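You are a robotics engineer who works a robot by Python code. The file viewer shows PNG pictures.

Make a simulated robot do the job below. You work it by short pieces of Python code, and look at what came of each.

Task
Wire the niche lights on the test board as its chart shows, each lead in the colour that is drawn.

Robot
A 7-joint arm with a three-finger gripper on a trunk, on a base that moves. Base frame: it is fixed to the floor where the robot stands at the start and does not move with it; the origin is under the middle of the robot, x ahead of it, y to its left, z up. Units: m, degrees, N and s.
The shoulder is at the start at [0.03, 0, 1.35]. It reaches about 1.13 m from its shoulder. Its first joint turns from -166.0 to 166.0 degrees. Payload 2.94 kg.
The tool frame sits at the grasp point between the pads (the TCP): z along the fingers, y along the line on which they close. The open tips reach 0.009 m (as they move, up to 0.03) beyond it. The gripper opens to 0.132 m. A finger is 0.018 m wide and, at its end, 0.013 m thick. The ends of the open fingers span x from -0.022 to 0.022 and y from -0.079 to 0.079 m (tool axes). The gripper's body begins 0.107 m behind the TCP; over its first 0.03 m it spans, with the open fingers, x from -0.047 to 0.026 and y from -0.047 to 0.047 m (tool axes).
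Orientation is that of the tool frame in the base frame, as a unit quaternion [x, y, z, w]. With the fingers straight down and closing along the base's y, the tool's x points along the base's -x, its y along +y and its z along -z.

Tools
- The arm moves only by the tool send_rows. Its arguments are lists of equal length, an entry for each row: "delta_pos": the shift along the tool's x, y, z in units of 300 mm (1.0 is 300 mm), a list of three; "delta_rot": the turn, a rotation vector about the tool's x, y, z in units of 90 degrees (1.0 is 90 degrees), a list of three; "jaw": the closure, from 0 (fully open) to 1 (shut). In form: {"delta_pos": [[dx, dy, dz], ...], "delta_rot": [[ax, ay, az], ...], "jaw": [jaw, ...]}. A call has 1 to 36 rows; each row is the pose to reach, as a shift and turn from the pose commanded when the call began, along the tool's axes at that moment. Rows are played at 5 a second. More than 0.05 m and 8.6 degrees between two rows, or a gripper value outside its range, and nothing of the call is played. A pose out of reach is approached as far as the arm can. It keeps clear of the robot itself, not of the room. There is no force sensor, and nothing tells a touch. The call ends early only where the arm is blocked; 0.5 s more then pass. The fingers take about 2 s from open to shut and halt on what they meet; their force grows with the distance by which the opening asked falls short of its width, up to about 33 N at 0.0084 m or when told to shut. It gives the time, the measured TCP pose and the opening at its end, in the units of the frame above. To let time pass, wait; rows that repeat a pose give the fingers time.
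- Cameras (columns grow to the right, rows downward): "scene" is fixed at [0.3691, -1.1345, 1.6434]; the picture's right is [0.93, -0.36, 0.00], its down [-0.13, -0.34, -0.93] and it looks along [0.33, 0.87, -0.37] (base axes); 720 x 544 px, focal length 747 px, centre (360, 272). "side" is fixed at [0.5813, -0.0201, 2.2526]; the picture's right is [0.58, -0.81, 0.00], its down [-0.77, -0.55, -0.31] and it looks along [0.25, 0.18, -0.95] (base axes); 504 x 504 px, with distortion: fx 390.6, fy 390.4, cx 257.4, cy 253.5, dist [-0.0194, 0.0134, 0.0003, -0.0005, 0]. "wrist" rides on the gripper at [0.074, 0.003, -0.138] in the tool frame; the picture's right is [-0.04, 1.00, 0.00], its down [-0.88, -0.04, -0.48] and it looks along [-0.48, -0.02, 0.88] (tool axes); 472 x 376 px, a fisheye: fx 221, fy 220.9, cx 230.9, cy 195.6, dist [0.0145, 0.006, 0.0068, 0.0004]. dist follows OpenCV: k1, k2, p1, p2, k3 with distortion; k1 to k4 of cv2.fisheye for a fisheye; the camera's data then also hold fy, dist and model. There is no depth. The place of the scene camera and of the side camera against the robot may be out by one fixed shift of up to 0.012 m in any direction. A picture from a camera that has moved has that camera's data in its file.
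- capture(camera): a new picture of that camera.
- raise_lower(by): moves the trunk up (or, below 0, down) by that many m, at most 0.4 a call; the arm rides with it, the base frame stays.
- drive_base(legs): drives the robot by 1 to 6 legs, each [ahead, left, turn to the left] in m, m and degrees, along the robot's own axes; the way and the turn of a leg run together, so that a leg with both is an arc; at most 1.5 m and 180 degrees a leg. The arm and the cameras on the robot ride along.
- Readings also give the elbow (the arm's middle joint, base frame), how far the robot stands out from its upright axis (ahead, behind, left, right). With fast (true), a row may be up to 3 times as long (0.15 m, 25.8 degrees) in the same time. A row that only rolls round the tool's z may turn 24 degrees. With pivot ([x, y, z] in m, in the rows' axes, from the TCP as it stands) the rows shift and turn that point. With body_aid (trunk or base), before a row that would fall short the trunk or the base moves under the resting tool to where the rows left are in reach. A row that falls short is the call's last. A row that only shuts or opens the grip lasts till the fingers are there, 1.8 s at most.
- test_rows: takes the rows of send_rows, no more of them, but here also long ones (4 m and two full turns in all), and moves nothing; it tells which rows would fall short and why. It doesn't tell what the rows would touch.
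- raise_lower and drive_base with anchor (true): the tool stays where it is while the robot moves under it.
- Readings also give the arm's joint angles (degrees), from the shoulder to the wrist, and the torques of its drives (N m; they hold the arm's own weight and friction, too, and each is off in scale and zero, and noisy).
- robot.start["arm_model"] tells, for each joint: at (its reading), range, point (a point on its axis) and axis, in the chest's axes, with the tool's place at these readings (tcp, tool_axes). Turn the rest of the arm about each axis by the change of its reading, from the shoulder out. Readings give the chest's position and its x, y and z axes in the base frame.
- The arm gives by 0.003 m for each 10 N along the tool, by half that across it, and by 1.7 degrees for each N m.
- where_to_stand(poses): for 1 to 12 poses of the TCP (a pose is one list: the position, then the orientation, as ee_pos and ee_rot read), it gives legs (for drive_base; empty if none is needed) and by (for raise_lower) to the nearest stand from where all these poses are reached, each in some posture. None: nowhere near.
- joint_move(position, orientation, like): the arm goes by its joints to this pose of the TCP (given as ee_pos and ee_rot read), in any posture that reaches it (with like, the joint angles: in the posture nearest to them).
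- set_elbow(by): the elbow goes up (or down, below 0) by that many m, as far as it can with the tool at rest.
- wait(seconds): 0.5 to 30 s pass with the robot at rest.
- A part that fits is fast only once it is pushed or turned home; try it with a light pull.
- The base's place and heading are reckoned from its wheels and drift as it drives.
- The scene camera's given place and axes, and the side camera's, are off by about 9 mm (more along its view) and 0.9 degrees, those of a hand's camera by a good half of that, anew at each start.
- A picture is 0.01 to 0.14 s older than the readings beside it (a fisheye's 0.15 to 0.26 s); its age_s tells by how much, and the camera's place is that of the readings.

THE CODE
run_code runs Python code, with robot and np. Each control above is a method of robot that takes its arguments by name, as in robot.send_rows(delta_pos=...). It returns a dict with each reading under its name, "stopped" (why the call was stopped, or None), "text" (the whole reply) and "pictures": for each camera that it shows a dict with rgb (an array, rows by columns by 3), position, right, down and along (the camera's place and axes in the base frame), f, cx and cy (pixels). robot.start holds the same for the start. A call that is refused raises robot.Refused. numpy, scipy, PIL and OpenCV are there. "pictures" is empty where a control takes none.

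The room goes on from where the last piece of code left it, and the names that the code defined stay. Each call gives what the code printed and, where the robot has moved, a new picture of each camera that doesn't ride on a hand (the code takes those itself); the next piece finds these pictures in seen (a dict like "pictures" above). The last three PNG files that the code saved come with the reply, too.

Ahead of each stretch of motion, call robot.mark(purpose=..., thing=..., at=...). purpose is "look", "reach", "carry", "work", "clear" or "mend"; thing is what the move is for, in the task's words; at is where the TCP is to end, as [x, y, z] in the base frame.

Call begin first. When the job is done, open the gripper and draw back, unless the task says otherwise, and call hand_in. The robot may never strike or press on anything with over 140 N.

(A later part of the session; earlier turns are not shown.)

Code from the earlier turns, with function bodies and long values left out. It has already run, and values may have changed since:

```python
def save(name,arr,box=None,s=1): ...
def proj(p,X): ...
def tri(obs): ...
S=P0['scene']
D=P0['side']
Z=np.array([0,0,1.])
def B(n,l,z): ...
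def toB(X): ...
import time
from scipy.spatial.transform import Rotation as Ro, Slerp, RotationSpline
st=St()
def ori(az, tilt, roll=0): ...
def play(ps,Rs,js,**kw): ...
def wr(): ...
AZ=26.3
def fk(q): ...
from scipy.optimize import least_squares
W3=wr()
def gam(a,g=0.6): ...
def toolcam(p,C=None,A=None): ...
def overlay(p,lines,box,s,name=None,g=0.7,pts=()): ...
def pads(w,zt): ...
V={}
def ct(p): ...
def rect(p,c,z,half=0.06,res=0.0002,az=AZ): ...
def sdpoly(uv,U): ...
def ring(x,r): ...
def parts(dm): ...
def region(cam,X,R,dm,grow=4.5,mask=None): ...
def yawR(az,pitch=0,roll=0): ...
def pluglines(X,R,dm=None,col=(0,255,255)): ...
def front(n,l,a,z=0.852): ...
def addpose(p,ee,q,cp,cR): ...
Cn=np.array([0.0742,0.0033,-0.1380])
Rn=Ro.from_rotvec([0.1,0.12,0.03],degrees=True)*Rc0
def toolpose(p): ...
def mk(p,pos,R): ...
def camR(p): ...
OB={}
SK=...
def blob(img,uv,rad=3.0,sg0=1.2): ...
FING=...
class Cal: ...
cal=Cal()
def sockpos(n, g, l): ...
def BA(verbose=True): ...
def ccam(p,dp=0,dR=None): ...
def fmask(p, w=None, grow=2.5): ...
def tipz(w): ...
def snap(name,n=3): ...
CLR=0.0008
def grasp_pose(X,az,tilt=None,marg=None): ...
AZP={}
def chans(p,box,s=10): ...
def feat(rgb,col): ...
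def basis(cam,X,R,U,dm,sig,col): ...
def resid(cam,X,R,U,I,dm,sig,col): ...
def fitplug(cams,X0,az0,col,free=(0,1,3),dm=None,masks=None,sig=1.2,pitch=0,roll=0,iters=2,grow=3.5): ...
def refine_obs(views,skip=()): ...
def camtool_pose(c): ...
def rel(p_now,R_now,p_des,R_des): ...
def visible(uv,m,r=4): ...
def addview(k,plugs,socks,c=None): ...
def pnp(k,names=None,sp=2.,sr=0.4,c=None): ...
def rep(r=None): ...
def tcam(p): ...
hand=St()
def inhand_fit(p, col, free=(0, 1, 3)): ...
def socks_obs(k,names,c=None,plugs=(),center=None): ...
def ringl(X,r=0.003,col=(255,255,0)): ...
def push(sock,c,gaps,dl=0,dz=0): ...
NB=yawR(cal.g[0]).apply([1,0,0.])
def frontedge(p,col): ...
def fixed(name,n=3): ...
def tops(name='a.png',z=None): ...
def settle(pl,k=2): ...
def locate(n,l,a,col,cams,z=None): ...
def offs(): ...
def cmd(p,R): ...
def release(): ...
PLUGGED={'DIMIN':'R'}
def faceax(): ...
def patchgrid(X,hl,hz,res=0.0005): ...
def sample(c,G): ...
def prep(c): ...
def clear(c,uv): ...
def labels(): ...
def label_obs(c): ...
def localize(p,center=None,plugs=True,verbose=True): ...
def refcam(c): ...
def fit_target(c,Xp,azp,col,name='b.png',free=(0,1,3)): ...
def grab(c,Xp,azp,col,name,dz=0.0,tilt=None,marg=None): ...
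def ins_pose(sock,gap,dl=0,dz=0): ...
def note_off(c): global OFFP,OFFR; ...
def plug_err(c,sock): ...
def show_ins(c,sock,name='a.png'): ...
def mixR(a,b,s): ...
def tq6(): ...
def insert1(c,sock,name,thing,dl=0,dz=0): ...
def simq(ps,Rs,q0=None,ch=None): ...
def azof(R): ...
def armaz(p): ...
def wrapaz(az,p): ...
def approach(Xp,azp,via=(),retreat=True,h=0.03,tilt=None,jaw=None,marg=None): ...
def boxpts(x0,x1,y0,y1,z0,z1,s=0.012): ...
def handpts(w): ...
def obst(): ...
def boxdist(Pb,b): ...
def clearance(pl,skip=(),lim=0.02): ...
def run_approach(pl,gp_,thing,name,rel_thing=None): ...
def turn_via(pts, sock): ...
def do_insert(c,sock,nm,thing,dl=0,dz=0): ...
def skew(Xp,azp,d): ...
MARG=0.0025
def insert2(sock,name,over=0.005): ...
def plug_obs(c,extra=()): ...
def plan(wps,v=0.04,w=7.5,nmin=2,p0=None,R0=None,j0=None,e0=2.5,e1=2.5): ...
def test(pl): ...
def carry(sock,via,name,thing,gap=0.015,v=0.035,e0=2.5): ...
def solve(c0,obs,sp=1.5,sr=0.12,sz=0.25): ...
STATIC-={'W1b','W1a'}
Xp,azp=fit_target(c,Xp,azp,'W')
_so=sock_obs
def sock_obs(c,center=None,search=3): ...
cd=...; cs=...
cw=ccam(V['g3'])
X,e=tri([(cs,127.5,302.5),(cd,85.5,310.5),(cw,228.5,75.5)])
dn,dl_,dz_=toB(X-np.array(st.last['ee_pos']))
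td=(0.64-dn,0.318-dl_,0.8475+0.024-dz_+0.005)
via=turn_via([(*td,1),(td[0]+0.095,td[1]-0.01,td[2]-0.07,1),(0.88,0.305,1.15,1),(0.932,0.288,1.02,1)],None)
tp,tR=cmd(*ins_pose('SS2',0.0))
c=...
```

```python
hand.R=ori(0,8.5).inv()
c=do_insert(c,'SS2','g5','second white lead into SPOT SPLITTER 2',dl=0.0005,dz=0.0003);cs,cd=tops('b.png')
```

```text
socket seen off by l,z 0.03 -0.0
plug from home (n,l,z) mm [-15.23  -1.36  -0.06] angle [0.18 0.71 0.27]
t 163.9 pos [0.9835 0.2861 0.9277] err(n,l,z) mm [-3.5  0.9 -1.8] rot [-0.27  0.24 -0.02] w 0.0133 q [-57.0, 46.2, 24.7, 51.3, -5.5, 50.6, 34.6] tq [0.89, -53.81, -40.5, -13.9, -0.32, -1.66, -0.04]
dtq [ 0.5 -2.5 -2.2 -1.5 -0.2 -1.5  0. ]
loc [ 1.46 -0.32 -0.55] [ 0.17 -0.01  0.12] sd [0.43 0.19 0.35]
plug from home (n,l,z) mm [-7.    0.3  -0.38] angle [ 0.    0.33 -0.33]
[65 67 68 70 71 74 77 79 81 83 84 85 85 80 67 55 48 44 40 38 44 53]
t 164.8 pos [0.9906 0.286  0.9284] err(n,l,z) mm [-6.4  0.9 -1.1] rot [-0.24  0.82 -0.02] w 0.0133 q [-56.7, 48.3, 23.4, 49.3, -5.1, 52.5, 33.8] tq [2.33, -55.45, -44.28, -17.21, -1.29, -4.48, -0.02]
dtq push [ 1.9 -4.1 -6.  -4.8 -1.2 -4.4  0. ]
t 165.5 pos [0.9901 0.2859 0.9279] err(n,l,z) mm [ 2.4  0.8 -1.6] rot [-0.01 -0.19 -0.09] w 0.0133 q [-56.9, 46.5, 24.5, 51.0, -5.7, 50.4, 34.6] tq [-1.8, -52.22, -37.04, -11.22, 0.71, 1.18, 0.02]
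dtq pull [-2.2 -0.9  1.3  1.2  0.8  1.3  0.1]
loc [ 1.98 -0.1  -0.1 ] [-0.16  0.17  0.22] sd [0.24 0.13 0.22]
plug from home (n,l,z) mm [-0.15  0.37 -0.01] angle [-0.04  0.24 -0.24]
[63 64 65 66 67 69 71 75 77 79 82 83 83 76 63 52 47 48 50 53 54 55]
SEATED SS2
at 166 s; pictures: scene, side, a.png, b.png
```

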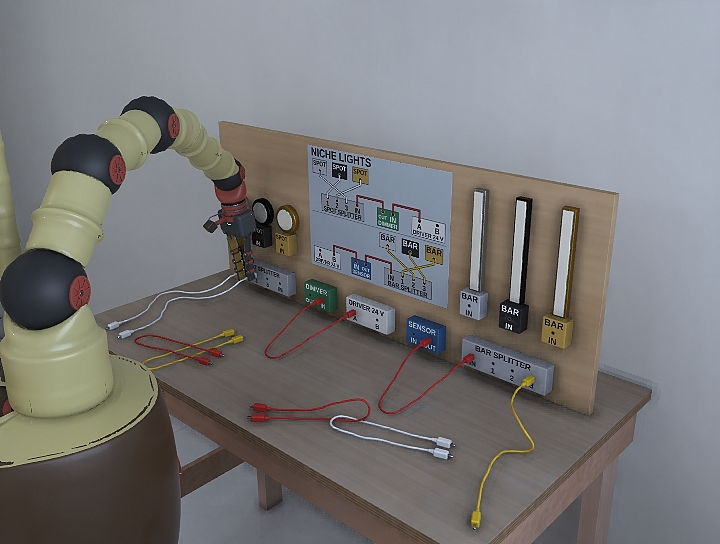

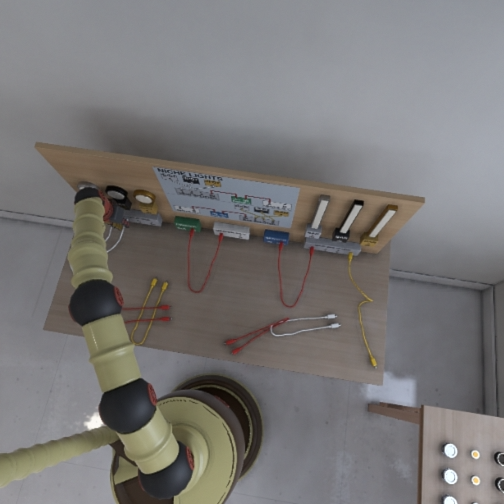

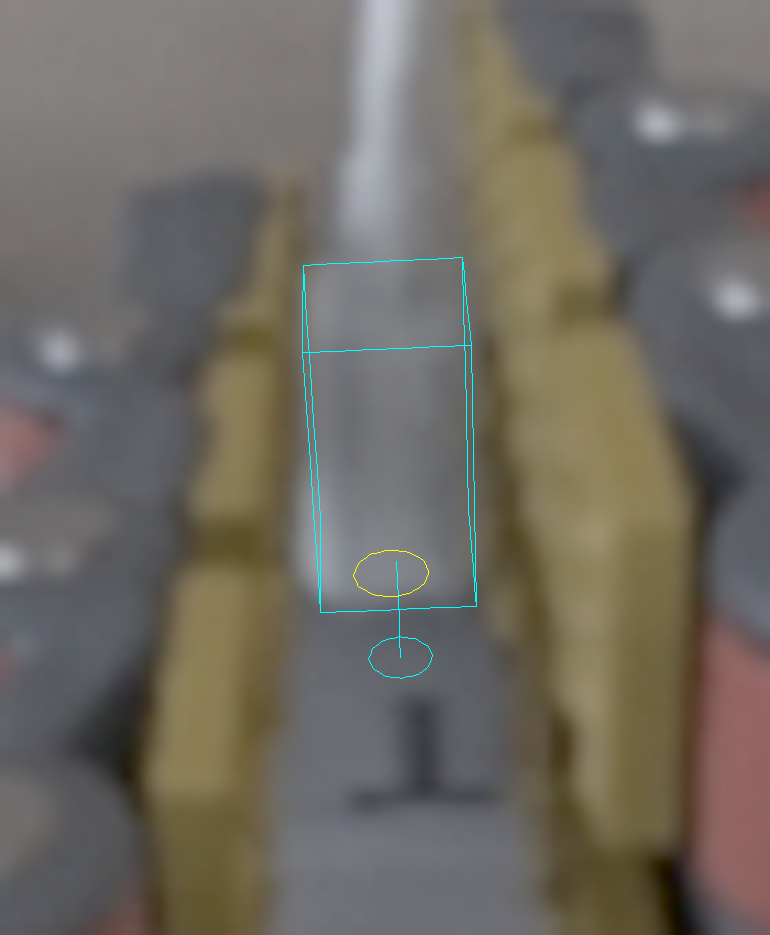

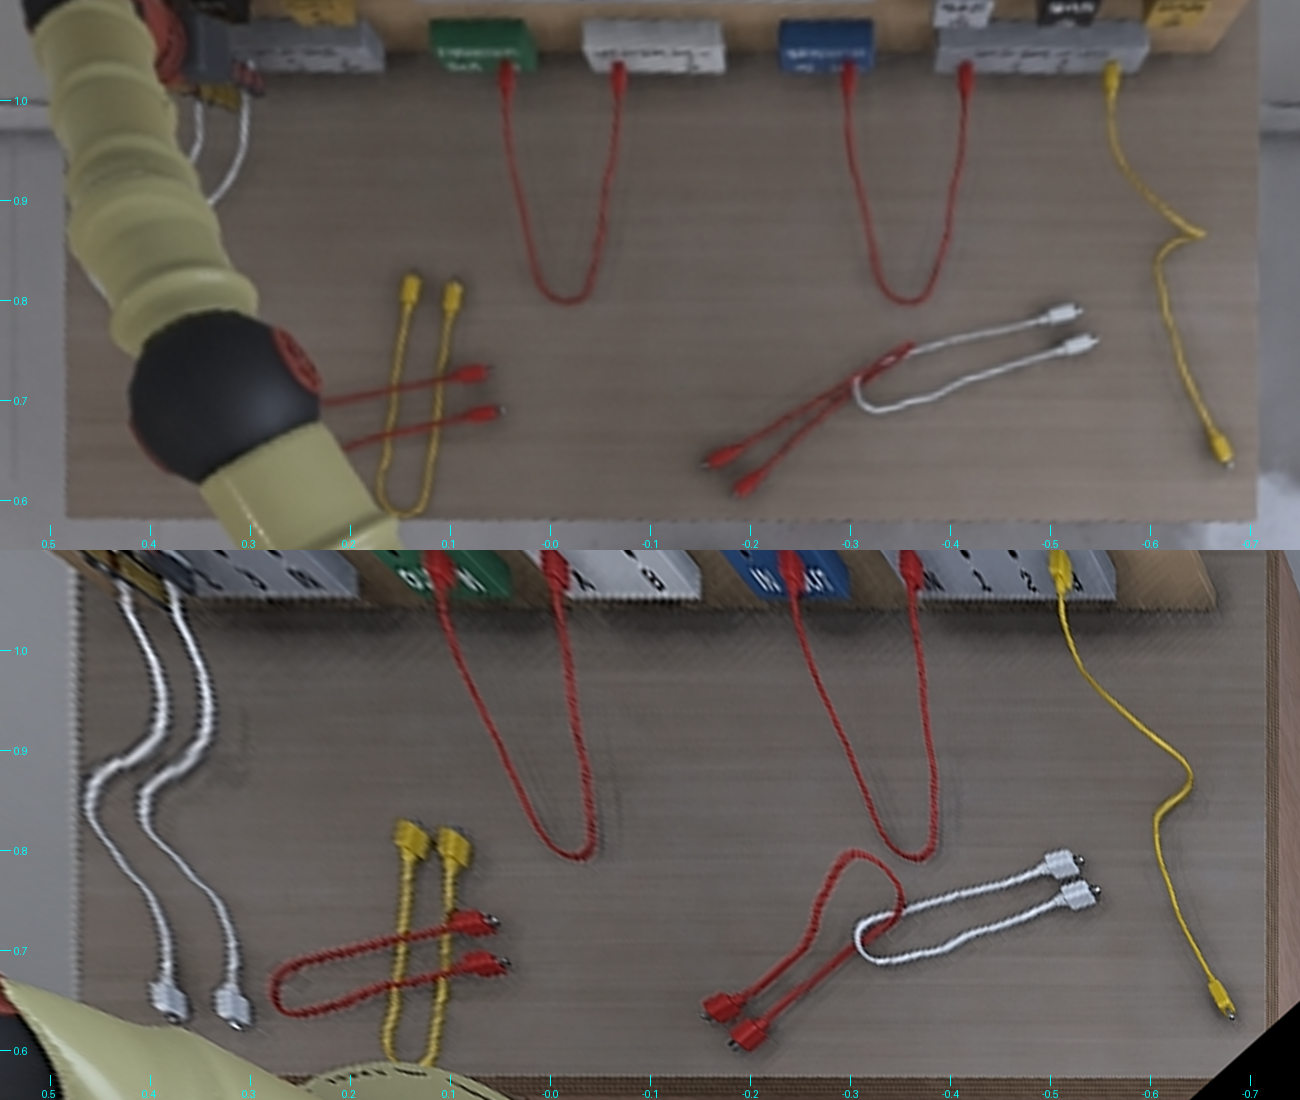

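```python
OFFP=B(-0.001,-0.002,0.0015);OFFR=Ro.from_rotvec(B(0.15,0.0,-0.1),degrees=True)
azp=AZP['R1b'];Xp=cal.P['R1b']+yawR(azp).apply([0.012,0,0])
pl,gp_,ok=approach(Xp,azp-1,via=[B(0.83,0.19,0.975)]);clearance(pl)
STATIC.discard('R1b')
if ok:
    c=run_approach(pl,gp_,'third red lead','h1','second white lead');Xp,azp=fit_target(c,Xp,azp,'R')
```

```text
14 every row is in reach
q end [[-56.6   2.5  49.9 100.1 -14.3  30.9 121.3   0. ]
 [-56.3   5.6  51.9  98.2 -16.   27.9 122.8   0. ]]
clearance {'SS': (0.0081, 0), 'spB': (0.0177, 0), 'spBlamp': (0.0115, 0), 'plug SS1': (0.0081, 0), 'plug SS2': (0.0043, 0)}
t 169.5 pos [0.6822 0.0849 0.9112] err(n,l,z) mm [ 0.4 -0.7 -0.8] rot [-0.29 -0.08 -0.12] w 0.0276 q [-56.9, 2.1, 50.0, 99.8, -15.0, 31.4, 122.2] tq [0.67, -28.37, -29.61, -7.21, -0.17, 0.38, -0.05]
loc [ 1.13 -0.66  0.12] [ 0.   -0.01 -0.03] sd [1.61 1.46 1.02]
Y2b(-5.7,4.1) Y2a(3.5,-6.1)
off (array([-0.547 ,  1.4932,  0.478 ]), array([0.3548, 0.0177, 0.0683]))
target moved [-3.7 -3.9  0. ] -0.9 fit 3.3 [0. 0.]
at 170 s; pictures: scene, side, a.png, b.png
```

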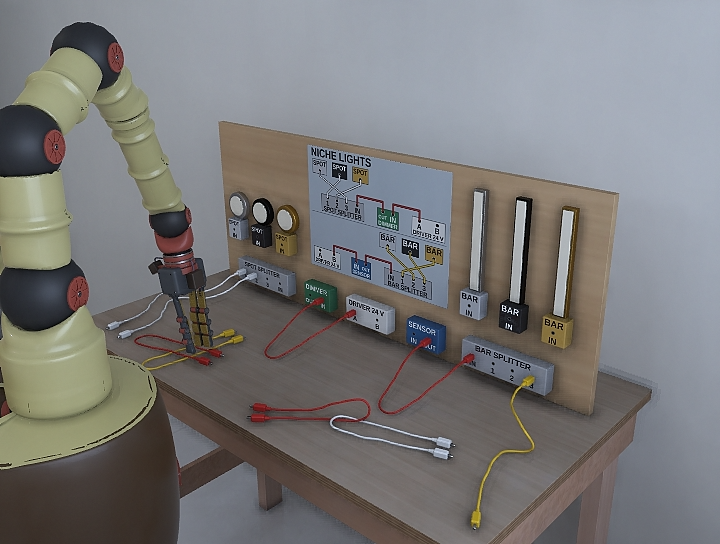

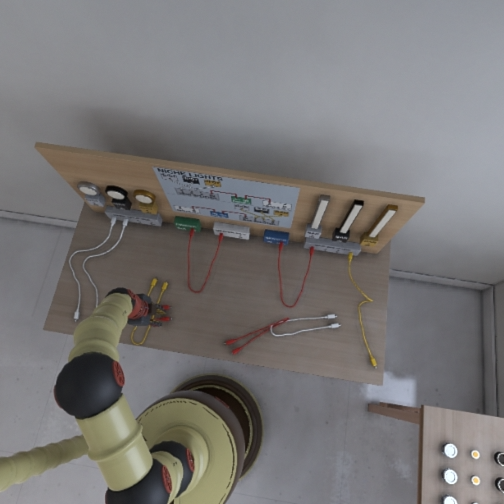

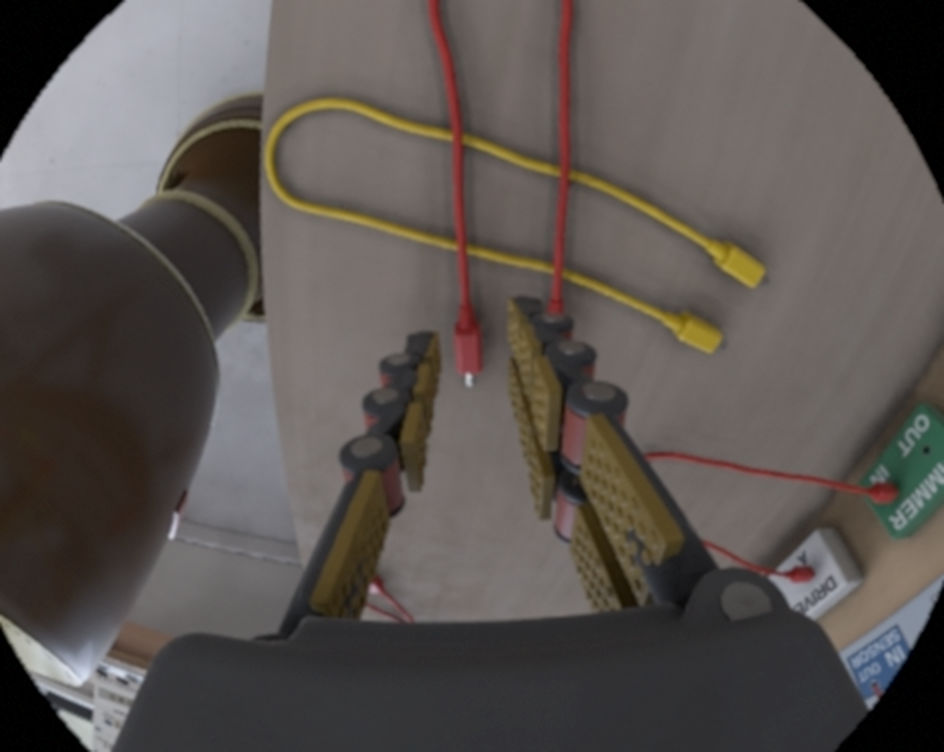

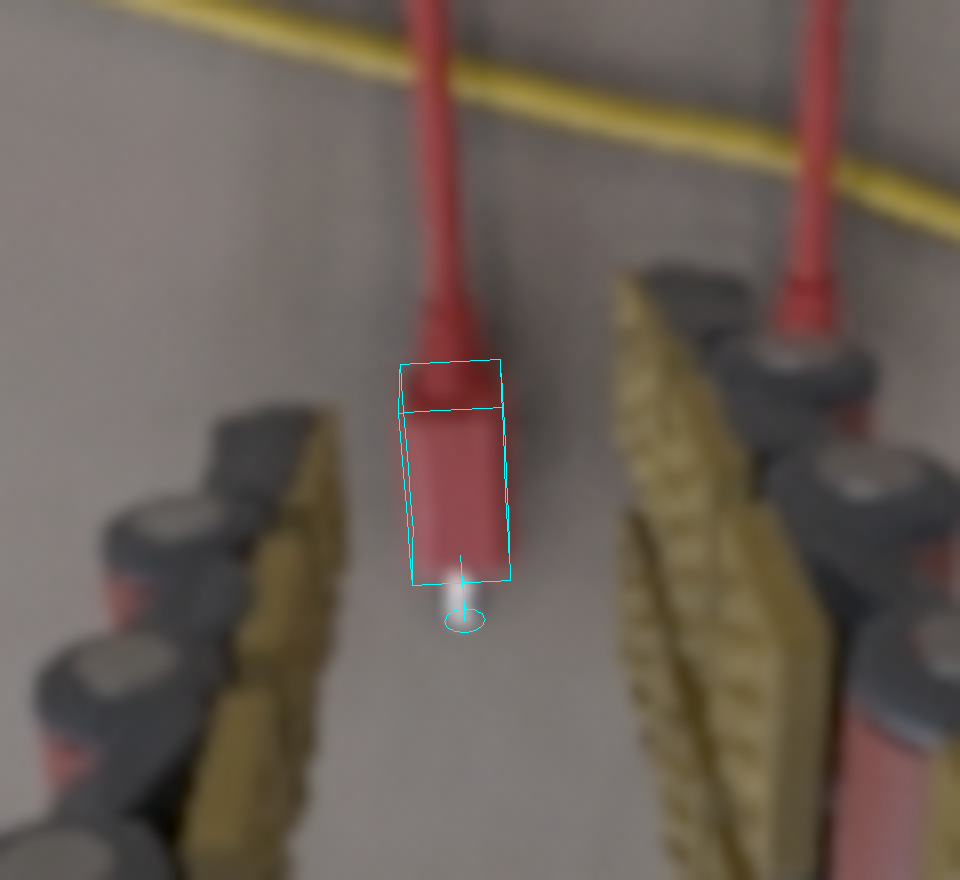

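```python
def localize(p,center=None,plugs=True,verbose=True,shift=None):
    c0=prep(ccam(p));c=c0 if shift is None else prep(ccam(p,dp=shift))
    for it in range(2):
        po=plug_obs(c) if plugs else []
        obs=sock_obs(c,center,3-it)+label_obs(c)+po+extra_obs(c);c,x,sd,e=solve(c0,obs)
    c['obs']=obs;c['res']=e
    print('loc',np.round(toB(x[:3]),2),np.round(x[3:],2),'sd',np.round(sd[:3],2))
    if verbose: print(' '.join('%s(%.1f,%.1f)'%(o[0],*ee) for o,ee in zip(obs,e)))
    return c
def extra_obs(c): return []
STATIC|={'R1b'};c=localize(V['h1'],shift=B(0.0045,0.003,0));STATIC-={'R1b','R1a'};note_off(c)
overlay(c,sum([pluglines(cal.P[n]+yawR(AZP[n]).apply([0.012,0,0]),yawR(AZP[n])) for n in ('R1b','Y2a','Y2b')],[]),(200,100,472,310),4,'a.png',pts=[(cal.P[n],(255,255,0)) for n in SK])
Xp,azp=fit_target(c,cal.P['R1b']+yawR(azp).apply([0.012,0,0]),azp,'R')
```

```text
loc [4.   4.82 2.16] [ 0.03 -0.12  0.62] sd [0.31 0.31 0.48]
DIMOUT(-0.9,1.0) DIMOUT_b(-0.0,-0.1) DIMIN_t(0.0,-0.2) R1b(-0.0,-0.2) Y2b(-0.1,0.1) Y2a(0.0,0.2)
off (array([-3.4142, -3.9882, -1.5702]), array([ 0.3755,  0.1313, -0.5824]))
target moved [0.1 0.3 0. ] 0.7 fit 3.37 [0. 0.]
at 170 s; pictures: a.png, b.png
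```

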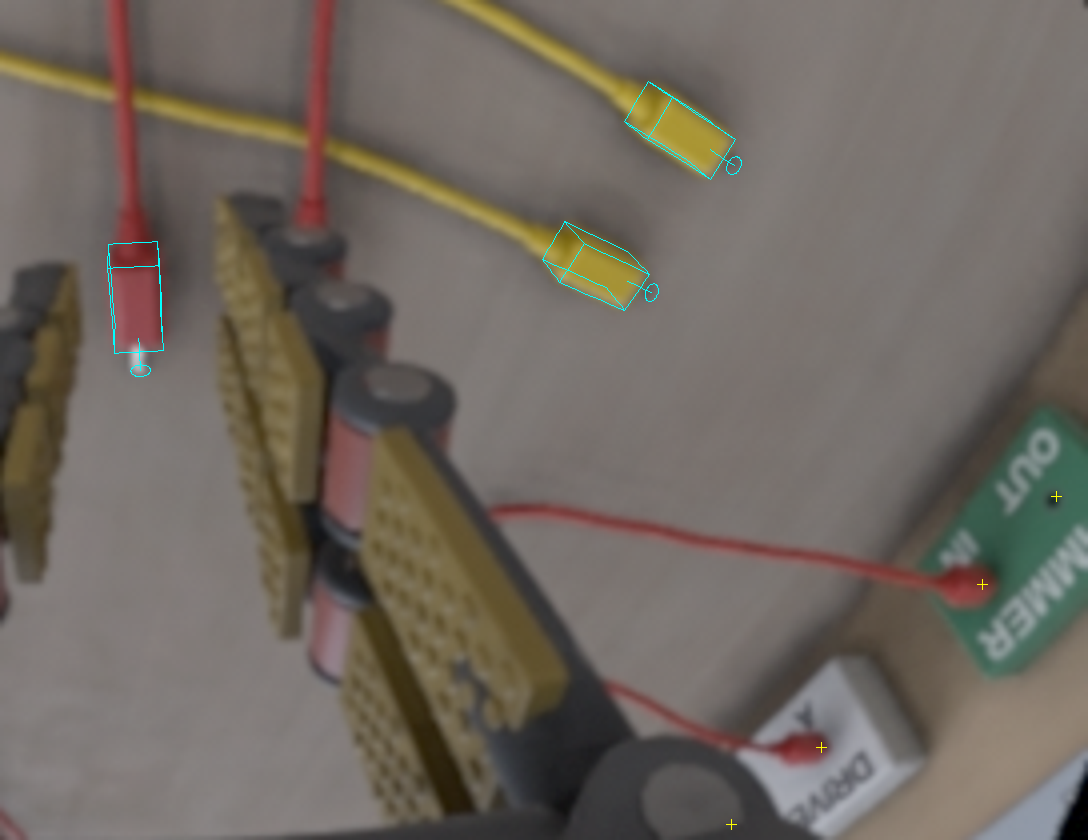

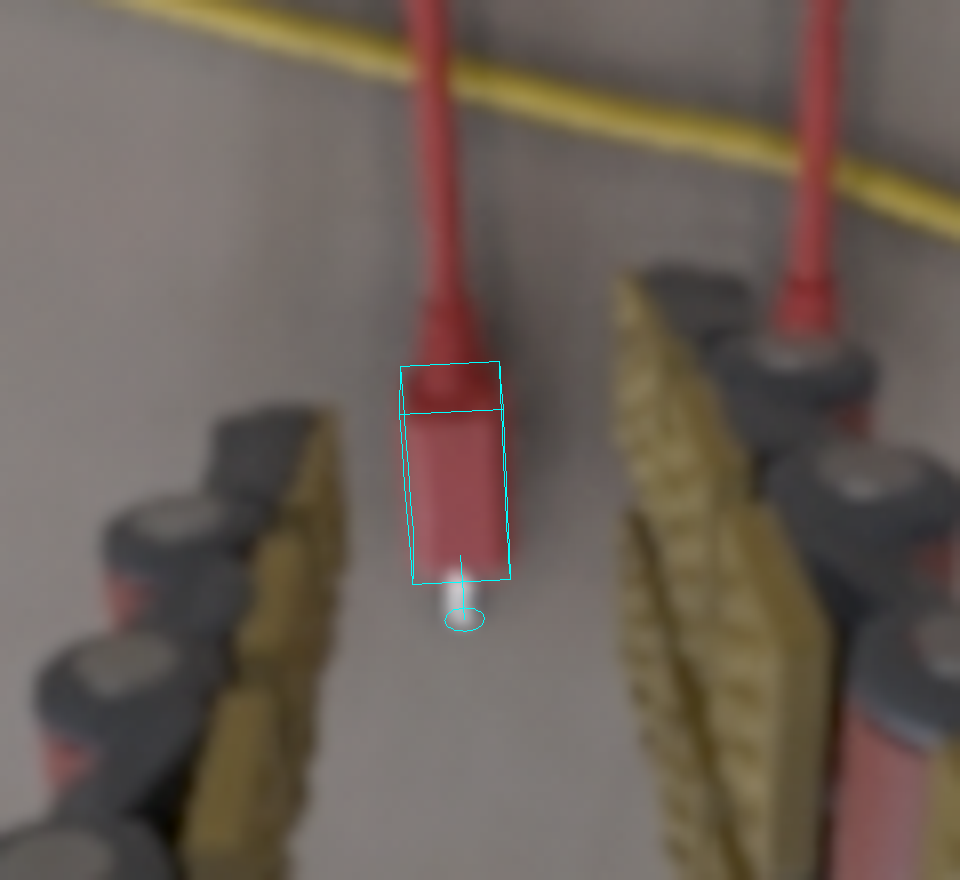

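```python
ALLP={'R1a','R1b','R2a','R2b','R3a','R3b','R4a','R4b','W1a','W1b','W2a','W2b','W3a','W3b','Y1a','Y1b','Y2a','Y2b'}
hist=[('b1',{'R2a','R2b'},['DIMIN']),('b2',set(),[]),('b3',set(),[]),('b5',set(),['A']),('c1',set(),[]),('c2',{'R4a'},[]),('c3',{'R4b'},[]),('c4h',set(),['BSIN']),('d1',set(),[]),('d2',set(),[]),('d3',set(),[]),('d5',set(),['SENOUT']),('e1',set(),[]),('e2',{'Y1b'},[]),('e4',{'Y1a'},[]),('e5h',set(),['BS3']),('f1',set(),[]),('f2',{'W2a'},[]),('f4',{'W2b','W3a','W3b','R3a','R3b'},[]),('f5',set(),[]),('f6h',set(),['SS1']),('g1',set(),[]),('g2',{'W1b'},[]),('g3',{'W1a'},[]),('g4',set(),[]),('g5h',set(),['SS2']),('h1',set(),[])]
S_keep,P_keep=set(STATIC),dict(PLUGGED);STATIC=set(ALLP);PLUGGED={};GO={}
import io,contextlib
for k,gone,pg in hist:
    STATIC-=gone
    for n in pg:PLUGGED[n]='x'
    cen={'b3':'A','c3':'BSIN','d3':'SENOUT','e4':'BS3','f5':'SS1','g4':'SS2'}.get(k)
    with contextlib.redirect_stdout(io.StringIO()): cc=localize(V[k],center=cen,shift=B(0.004,0.004,0) if k in('h1','e1','e2') else None)
    GO[k]={o[0]:(o[2],o[3]) for o,ee in zip(cc['obs'],cc['res']) if np.abs(ee).max()<2.2}
    print(k,len(GO[k]),end='; ')
STATIC,PLUGGED=S_keep,P_keep
for k in('W2','W3','a0','a1','a2','a3','a4','a5','a9','a11'): GO[k]={n:(uv,0.15 if n in SK else 0.3) for n,uv in OB[k].items()}
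V['W2']['q']=[-39.4,31.6,17.2,49.2,1.1,48.6,100.3];V['W2']['chest']=[0.2815,0.0395,1.3491]
```

```text
b1 9; b2 8; b3 16; b5 13; c1 6; c2 4; c3 17; c4h 17; d1 4; d2 4; d3 18; d5 17; e1 4; e2 3; e4 7; e5h 9; f1 12; f2 9; f4 0; f5 14; f6h 12; g1 10; g2 8; g3 0; g4 8; g5h 9; h1 6;
at 170 s; pictures: none, as the robot has not moved
```

```python
def twistJ(p):
    q=np.array(p['q']);t0,R0,_=fk(q);J=[]
    for i in range(7):
        d=np.zeros(7);d[i]=0.1;t,R,_=fk(q+d);J.append(np.r_[(t-t0)*1000,(R*R0.inv()).as_rotvec(degrees=True)]/0.1)
    for a in np.eye(3)[:2]: J.append(np.r_[np.cross(a*np.radians(1),t0)*1000,a])
    return np.array(J).T
def GBA():
    wv=list(GO);tp={k:toolpose(V[k]) for k in wv};Js={k:twistJ(V[k]) for k in wv}
    pn=sorted({n for d in GO.values() for n in d if n[0] in'RWY' and n[1].isdigit()}|{n for n in OB['S'] if n not in SK});sn=list(SK);LB=labels()
    ln=sorted({n for d in GO.values() for n in d if '_' in n})
    nn,ll=faceax()
    x0=np.r_[(cal.C-Cn)*1000,(cal.Rc*Rn.inv()).as_rotvec(degrees=True),cal.x[6:18],cal.zp*1000,cal.g,np.zeros(9),np.zeros(6*len(wv)),np.array([cal.P[n][:2]*1000 for n in pn]).ravel(),[toB(cal.P[n])[1]*1000 for n in sn],np.zeros(2*len(ln))]
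    def unpack(x):
        C=Cn+x[:3]/1000;Rc=Ro.from_rotvec(x[3:6],degrees=True)*Rn;cams={};i=32
        for k in wv:
            p,R=tp[k];d=x[i:i+6]+Js[k]@x[23:32];p=p+d[:3]/1000;R=Ro.from_rotvec(d[3:],degrees=True)*R;cams[k]=mk(V[k],p+R.apply(C),R*Rc);i+=6
        for k,c,j in(('S',S,6),('D',D,12)): cams[k]=mk(c,c['position']+x[j:j+3]/1000,Ro.from_rotvec(x[j+3:j+6],degrees=True)*camR(c))
        P={n:np.r_[x[i+2*a:i+2*a+2],x[18]]/1000 for a,n in enumerate(pn)};i+=2*len(pn)
        for a,n in enumerate(sn):P[n]=sockpos(n,x[19:23],x[i+a])
        i+=len(sn)
        for a,n in enumerate(ln):
            b=(P['A']+P['B'])/2 if n=='drv_t' else P[n[:-2]];P[n]=b+Z*(0.019 if n[-1]=='t' else -0.0165)+(ll*x[i+2*a]+Z*x[i+2*a+1])/1000
        return C,Rc,cams,P
    OO=dict(GO);OO['S']={n:(uv,0.4) for n,uv in OB['S'].items()};OO['D']={n:(uv,0.3) for n,uv in OB['D'].items()}
    UU={k:(np.array([v[0] for v in d.values()]),np.array([v[1] for v in d.values()])[:,None]) for k,d in OO.items() if d}
    Wt={k:np.ones((len(OO[k]),1)) for k in UU}
    def f(x):
        C,Rc,cams,P=unpack(x);r=[]
        for k,(U,sg) in UU.items(): r.append(((proj(cams[k],np.array([P[n] for n in OO[k]]))-U)/sg*Wt[k]).ravel())
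        tc=mk(W3,C,Rc);r.append(((proj(tc,np.array([f_[0] for f_ in FING]))-np.array([np.array(uv)/s-0.5+o for X,uv,s,o,_ in FING]))/0.8).ravel())
        r.append(x[:18]/np.r_[[5]*3,[.6]*3,[15]*3,[1]*3,[15]*3,[1]*3]);r.append(x[23:32]/np.r_[[.4]*7,.2,.2]);r.append(x[32:32+6*len(wv)]/np.tile([.7,.7,.6,.1,.1,.12],len(wv)));r.append(x[-2*len(ln):]/1.5)
        return np.concatenate(r)
    x=x0
    for it in range(4):
        r0=f(x);J=np.stack([(f(x+1e-3*np.eye(len(x))[i])-r0)/1e-3 for i in range(len(x))],1);x=x-np.linalg.lstsq(J,r0,rcond=None)[0]
        C,Rc,cams,P=unpack(x)
        for k,(U,sg) in UU.items(): Wt[k]=1/np.sqrt(1+(((proj(cams[k],np.array([P[n] for n in OO[k]]))-U)/sg)**2).sum(1,keepdims=True)/6)
    sd=np.sqrt(np.diag(np.linalg.inv(J.T@J)))
    print('hand',x[:6],sd[:6]);print('z,board',x[18:23],sd[18:23]);print('joints',x[23:32],sd[23:32])
    for i,k in enumerate(wv): print(k,np.round(toB(x[32+6*i:35+6*i]),1),np.round(x[35+6*i:38+6*i],2),'model',np.round(toB((Js[k]@x[23:32])[:3]),1),round(float(np.sqrt(np.mean((proj(cams[k],np.array([P[n] for n in OO[k]]))-UU[k][0])**2))),2) if k in UU else None)
    return x,C,Rc,cams,P
t_=time.time();gx,gC,gRc,gcams,gP=GBA();print(time.time()-t_)
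print({n:np.round(toB(gP[n]-cal.P[n])*1000,1).tolist() for n in gP if n in cal.P})
```

```text
hand [-2.4485 -3.9868  0.1785  0.2768 -0.1079  0.4023] [0.1841 0.309  0.3715 0.034  0.0393 0.1908]
z,board [ 853.3337   26.2274 1020.9519  900.6704 1010.9049] [0.9807 0.313  0.5401 1.0488 1.0432]
joints [ 0.0913  0.3262 -0.0673 -0.2338 -0.0902  0.0367  0.0139  0.015   0.0298] [0.3148 0.1216 0.2421 0.183  0.0532 0.0748 0.2007 0.0416 0.0732]
b1 [ 0.6 -0.3 -0.2] [-0.08 -0.04  0.01] model [ 1.1 -1.  -1.6] 0.22
b2 [ 0.1 -0.8 -0.3] [-0.11  0.03 -0.03] model [ 1.  -1.  -1.7] 0.32
b3 [-0.2 -0.7  1.5] [ 0.03 -0.02 -0.01] model [ 1.  -1.2 -2. ] 0.07
b5 [ 0.4 -0.2 -1.2] [0.06 0.08 0.05] model [ 0.9 -1.2 -2. ] 0.1
c1 [ 0.1  0.1 -0.3] [-0.03 -0.05  0.01] model [ 0.2 -1.4 -1.9] 0.16
c2 [-0.  -0.4 -0.2] [-0.02 -0.01 -0.  ] model [ 0.1 -1.4 -1.9] 0.06
c3 [ 0.1 -0.3 -0. ] [-0.08 -0.1  -0.15] model [ 0.  -1.6 -2.4] 0.07
c4h [ 0.3 -0.   0.4] [-0.08  0.07  0.04] model [ 0.  -1.6 -2.4] 0.07
d1 [-0.4 -0.6 -0.5] [-0.04  0.    0.11] model [ 0.1 -1.5 -1.9] 0.11
d2 [-0.1  0.4 -0.5] [-0.02  0.   -0.05] model [ 0.  -1.4 -1.9] 0.05
d3 [-0.1  0.4 -0. ] [ 0.01 -0.02  0.01] model [ 0.5 -1.5 -2.2] 0.06
d5 [ 0.2 -0.1  0.3] [-0.04 -0.06 -0.01] model [ 0.4 -1.5 -2.3] 0.08
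e1 [-0.   1.  -0.4] [0.03 0.04 0.13] model [ 1.5 -0.3 -1.7] 0.14
e2 [-0.6 -0.8  0.1] [ 0.   -0.01 -0.03] model [ 1.4 -0.3 -1.7] 0.1
e4 [0.  1.6 0.4] [ 0.03 -0.15  0.  ] model [-0.5 -1.6 -2.7] 0.09
e5h [ 0.2 -0.6  0.2] [0.07 0.18 0.07] model [-0.6 -1.6 -2.7] 0.11
f1 [-0.1  1.3 -1.1] [ 0.   -0.03  0.01] model [ 0.8 -1.2 -1.5] 0.17
f2 [-0.9 -0.2 -0.5] [ 0.08  0.02 -0.06] model [ 0.7 -1.1 -1.6] 0.38
f4 [-0.  0.  0.] [-0. -0.  0.] model [ 2.3  0.4 -1. ] None
f5 [-1.1  0.1 -0.7] [ 0.1  -0.06  0.11] model [ 1.3 -0.9 -2.2] 0.09
f6h [0.4 0.4 0.2] [-0.11  0.08  0.15] model [ 1.3 -1.  -2.2] 0.09
g1 [ 0.2 -0.6  1.5] [ 0.07  0.01 -0.39] model [ 1.4 -0.6 -1.9] 0.1
g2 [ 0.2 -0.7 -0.5] [0.04 0.04 0.06] model [ 1.3 -0.6 -1.9] 0.1
g3 [-0.  0. -0.] [ 0. -0. -0.] model [ 2.3  0.4 -0.8] None
g4 [-0.2 -0.  -0.8] [-0.01  0.    0.04] model [ 1.3 -0.9 -2.1] 0.06
g5h [ 0.7 -0.1  0.2] [-0.15  0.06  0.13] model [ 1.3 -0.9 -2.2] 0.09
h1 [2.1 2.3 1.5] [ 0.05 -0.14  0.52] model [ 1.5 -0.  -1.1] 0.18
W2 [ 0.  -0.2 -0. ] [-0.02 -0.04 -0.03] model [ 1.7 -1.4 -2.1] 0.14
W3 [-0.3  1.3 -0.1] [ 0.24  0.16 -0.07] model [ 1.  -2.  -2.4] 0.2
a0 [0.4 0.6 0.7] [ 0.02  0.02 -0.12] model [ 1.6 -1.  -0.9] 0.2
a1 [-0.7  0.1 -0.5] [-0.07  0.04 -0.07] model [ 1.6 -1.  -0.9] 0.17
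a2 [-1.4 -0.8  0.3] [ 0.07 -0.01 -0.04] model [ 1.1 -0.9 -1.5] 0.14
a3 [ 0.2 -1.2  1.2] [ 0.04  0.05 -0.03] model [ 1.  -0.9 -1.6] 0.11
a4 [-0.1 -0.3 -0.6] [ 0.02 -0.03 -0.07] model [ 1.  -0.9 -1.6] 0.11
a5 [-0.8 -0.3 -0.8] [-0.05  0.    0.  ] model [ 1.1 -1.  -2. ] 0.07
a9 [ 0.5 -0.1  0.5] [ 0.01 -0.06 -0.07] model [ 1.1 -1.1 -2. ] 0.04
a11 [ 0.3 -0.2  0.1] [-0.01  0.03 -0.04] model [ 1.1 -1.1 -2. ] 0.05
11.36564564704895
{'R1a': [-0.6, -1.6, -0.2], 'R1b': [-0.6, -1.4, -0.2], 'R2a': [-0.4, -1.6, -0.2], 'R2b': [-0.5, -1.6, -0.2], 'R3a': [-0.5, -2.1, -0.2], 'R3b': [-1.0, -2.1, -0.2], 'R4a': [-0.0, -2.0, -0.2], 'R4b': [-0.5, -1.6, -0.2], 'W1a': [-0.8, -2.1, -0.2], 'W1b': [-0.5, -2.2, -0.2], 'W2a': [-0.2, -1.7, -0.2], 'W2b': [-0.1, -1.5, -0.2], 'W3a': [-0.1, -2.0, -0.2], 'W3b': [-0.5, -2.3, -0.2], 'Y1a': [-0.8, -1.6, -0.2], 'Y1b': [-0.7, -1.1, -0.2], 'Y2a': [-0.7, -1.6, -0.2], 'Y2b': [-0.6, -1.6, -0.2], 'Y3a': [-0.4, -1.4, -0.2], 'Y3b': [-0.6, -1.5, -0.2], 'SS1': [-0.9, -1.0, -0.8], 'SS2': [-0.8, -1.1, -0.8], 'SS3': [-0.7, -1.0, -0.8], 'SSIN': [-0.6, -0.9, -0.8], 'DIMOUT': [-0.4, -2.8, -0.8], 'DIMIN': [-0.4, -1.2, -0.8], 'A': [-0.2, -1.1, -0.8], 'B': [-0.0, -1.3, -0.8], 'SENIN': [0.1, -1.4, -0.8], 'SENOUT': [0.2, -1.5, -0.8], 'BSIN': [0.4, -1.4, -0.8], 'BS1': [0.5, -1.5, -0.8], 'BS2': [0.6, -1.6, -0.8], 'BS3': [0.7, -1.6, -0.8], 'spS': [-0.9, -1.3, -0.6], 'spB': [-0.8, -1.4, -0.6], 'spG': [-0.6, -1.2, -0.6], 'barS': [0.4, -1.1, -0.6], 'barB': [0.6, -1.5, -0.6], 'barG': [0.7, -1.3, -0.6]}
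at 170 s; pictures: none, as the robot has not moved
```

```python
import inspect
print(toB(Xp),azp-AZ, toB(st['p']) if isinstance(st,dict) else toB(st.p), OFFP, OFFR)
print(STATIC, PLUGGED)
```

```text
[0.6892 0.0561 0.8535] -77.62579286630171 [0.6819 0.0856 0.912 ] [-0.0013 -0.0051 -0.0016] Rotation.from_matrix(array([[ 0.9999,  0.0102,  0.0049],
                            [-0.0102,  0.9999, -0.0049],
                            [-0.005 ,  0.0048,  1.    ]]))
{'Y2b', 'Y2a'} {'DIMIN': 'R', 'A': 'R', 'BSIN': 'R', 'SENOUT': 'R', 'BS3': 'Y', 'SS1': 'W', 'SS2': 'W'}
at 170 s; pictures: none, as the robot has not moved
```

```python
cs,cd=tops('a.png')
p=snap('h1b',4);save('b.png',gam(p['rgb'],0.8),None,2)
```

```text
at 170 s; pictures: a.png, b.png
```

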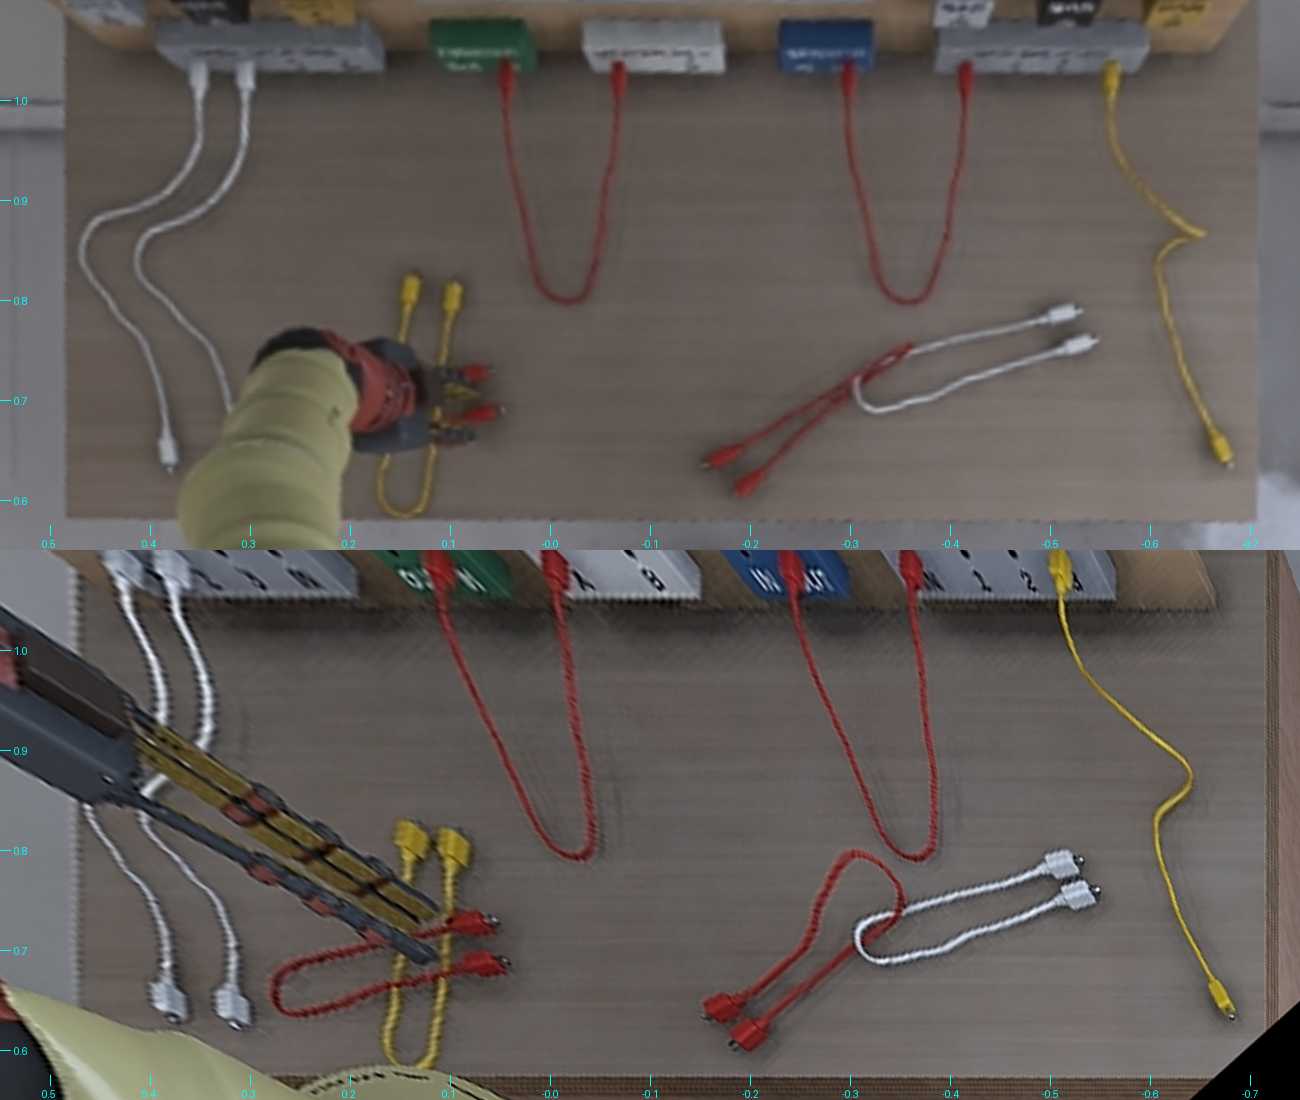

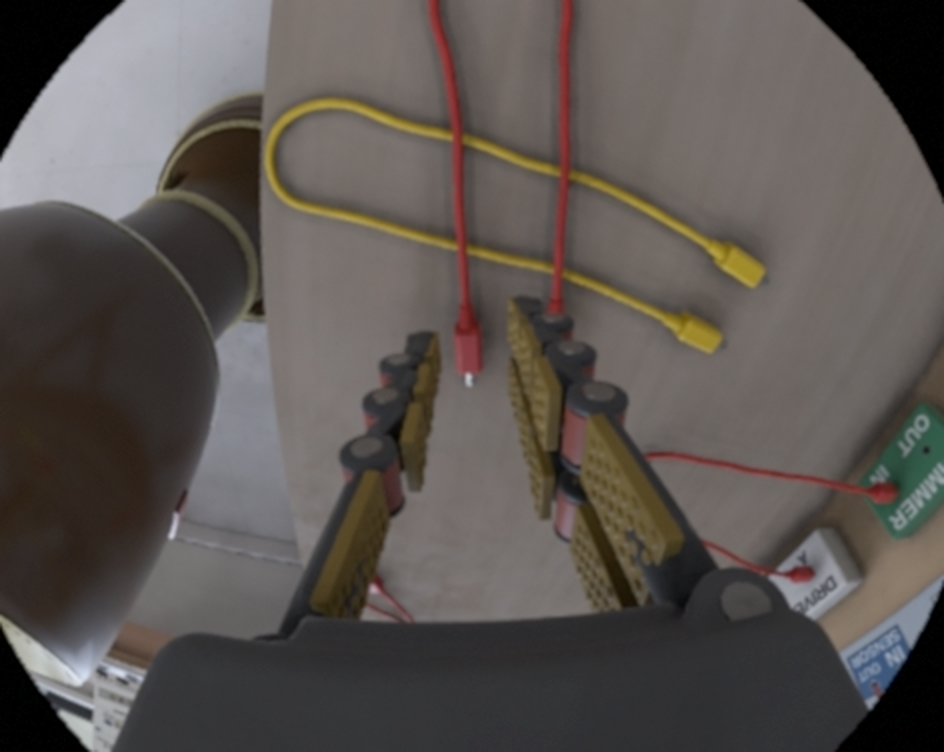

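```python
Xs,azs=skew(Xp,azp,-1)
gp_,gR=grasp_pose(Xs,azs);print(toB(gp_),CLR,MARG)
def tiplines(gp_,gR,w):
    zt=tipz(w);out=[]
    for x0,x1,y0,y1 in[(-.009,.009,-w/2-.013,-w/2),(-.022,.022,w/2,w/2+.013)]:
        out.append((gp_+gR.apply([[x0,y0,zt],[x1,y0,zt],[x1,y1,zt],[x0,y1,zt],[x0,y0,zt]]),(0,255,255)))
    return out
overlay(c,tiplines(gp_,gR,0.028)+tiplines(gp_,gR,0.013)+pluglines(Xp,yawR(azp)),(177,95,307,215),8,'a.png')
print([np.round(toB(x[0]),4) for x in tiplines(gp_,gR,0.028)])
```

```text
[0.6834 0.0837 0.8808] 0.0008 0.0025
[array([[0.6595, 0.0656, 0.8526],
       [0.656 , 0.0831, 0.8501],
       [0.6687, 0.0857, 0.8501],
       [0.6723, 0.0682, 0.8526],
       [0.6595, 0.0656, 0.8526]]), array([[0.7022, 0.0611, 0.8544],
       [0.6937, 0.1038, 0.8483],
       [0.7064, 0.1064, 0.8483],
       [0.715 , 0.0636, 0.8544],
       [0.7022, 0.0611, 0.8544]])]
at 170 s; pictures: a.png
```

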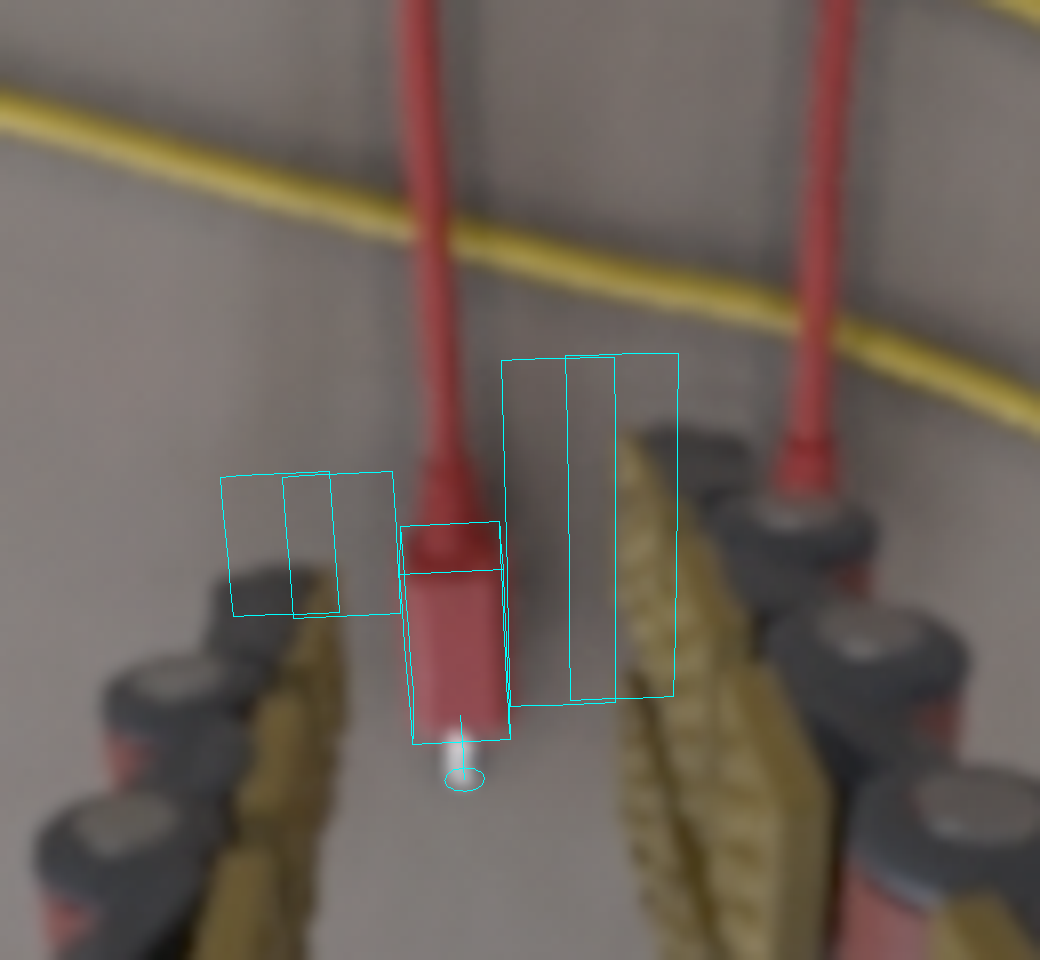

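```python
robot.mark(purpose='reach',thing='third red lead',at=gp_.tolist())
c=grab(c,*skew(Xp,azp,-1),'R','h2',dz=0.0006)
save('b.png',gam(V['h2']['rgb'],0.8),None,2)
```

```text
t 171.8 pos [0.6808 0.0795 0.881 ] err(n,l,z) mm [ 0.8 -0.2  1.2] rot [-0.08 -0.06 -0.07] w 0.0129 q [-56.1, 3.5, 54.0, 97.4, -15.7, 28.2, 123.2] tq [0.57, -24.42, -25.49, -4.24, 0.1, 0.93, -0.06]
loc [0.76 2.   0.01] [ 0.   -0.01 -0.04] sd [0.56 0.34 0.66]
A_t(0.0,-0.0) Y2b(-0.1,0.0) Y2a(0.1,0.0)
at grasp [-2.14 -1.64 -0.61]
in hand [-23.0868   2.7302  30.6473] yaw [-179.9535   -7.7302  179.2848]
[54 55 55 56 55 56 56 57 57 57 56 49 36 21  9  3  1  1  1  3  4  5]
at 172 s; pictures: scene, side, a.png, b.png
```

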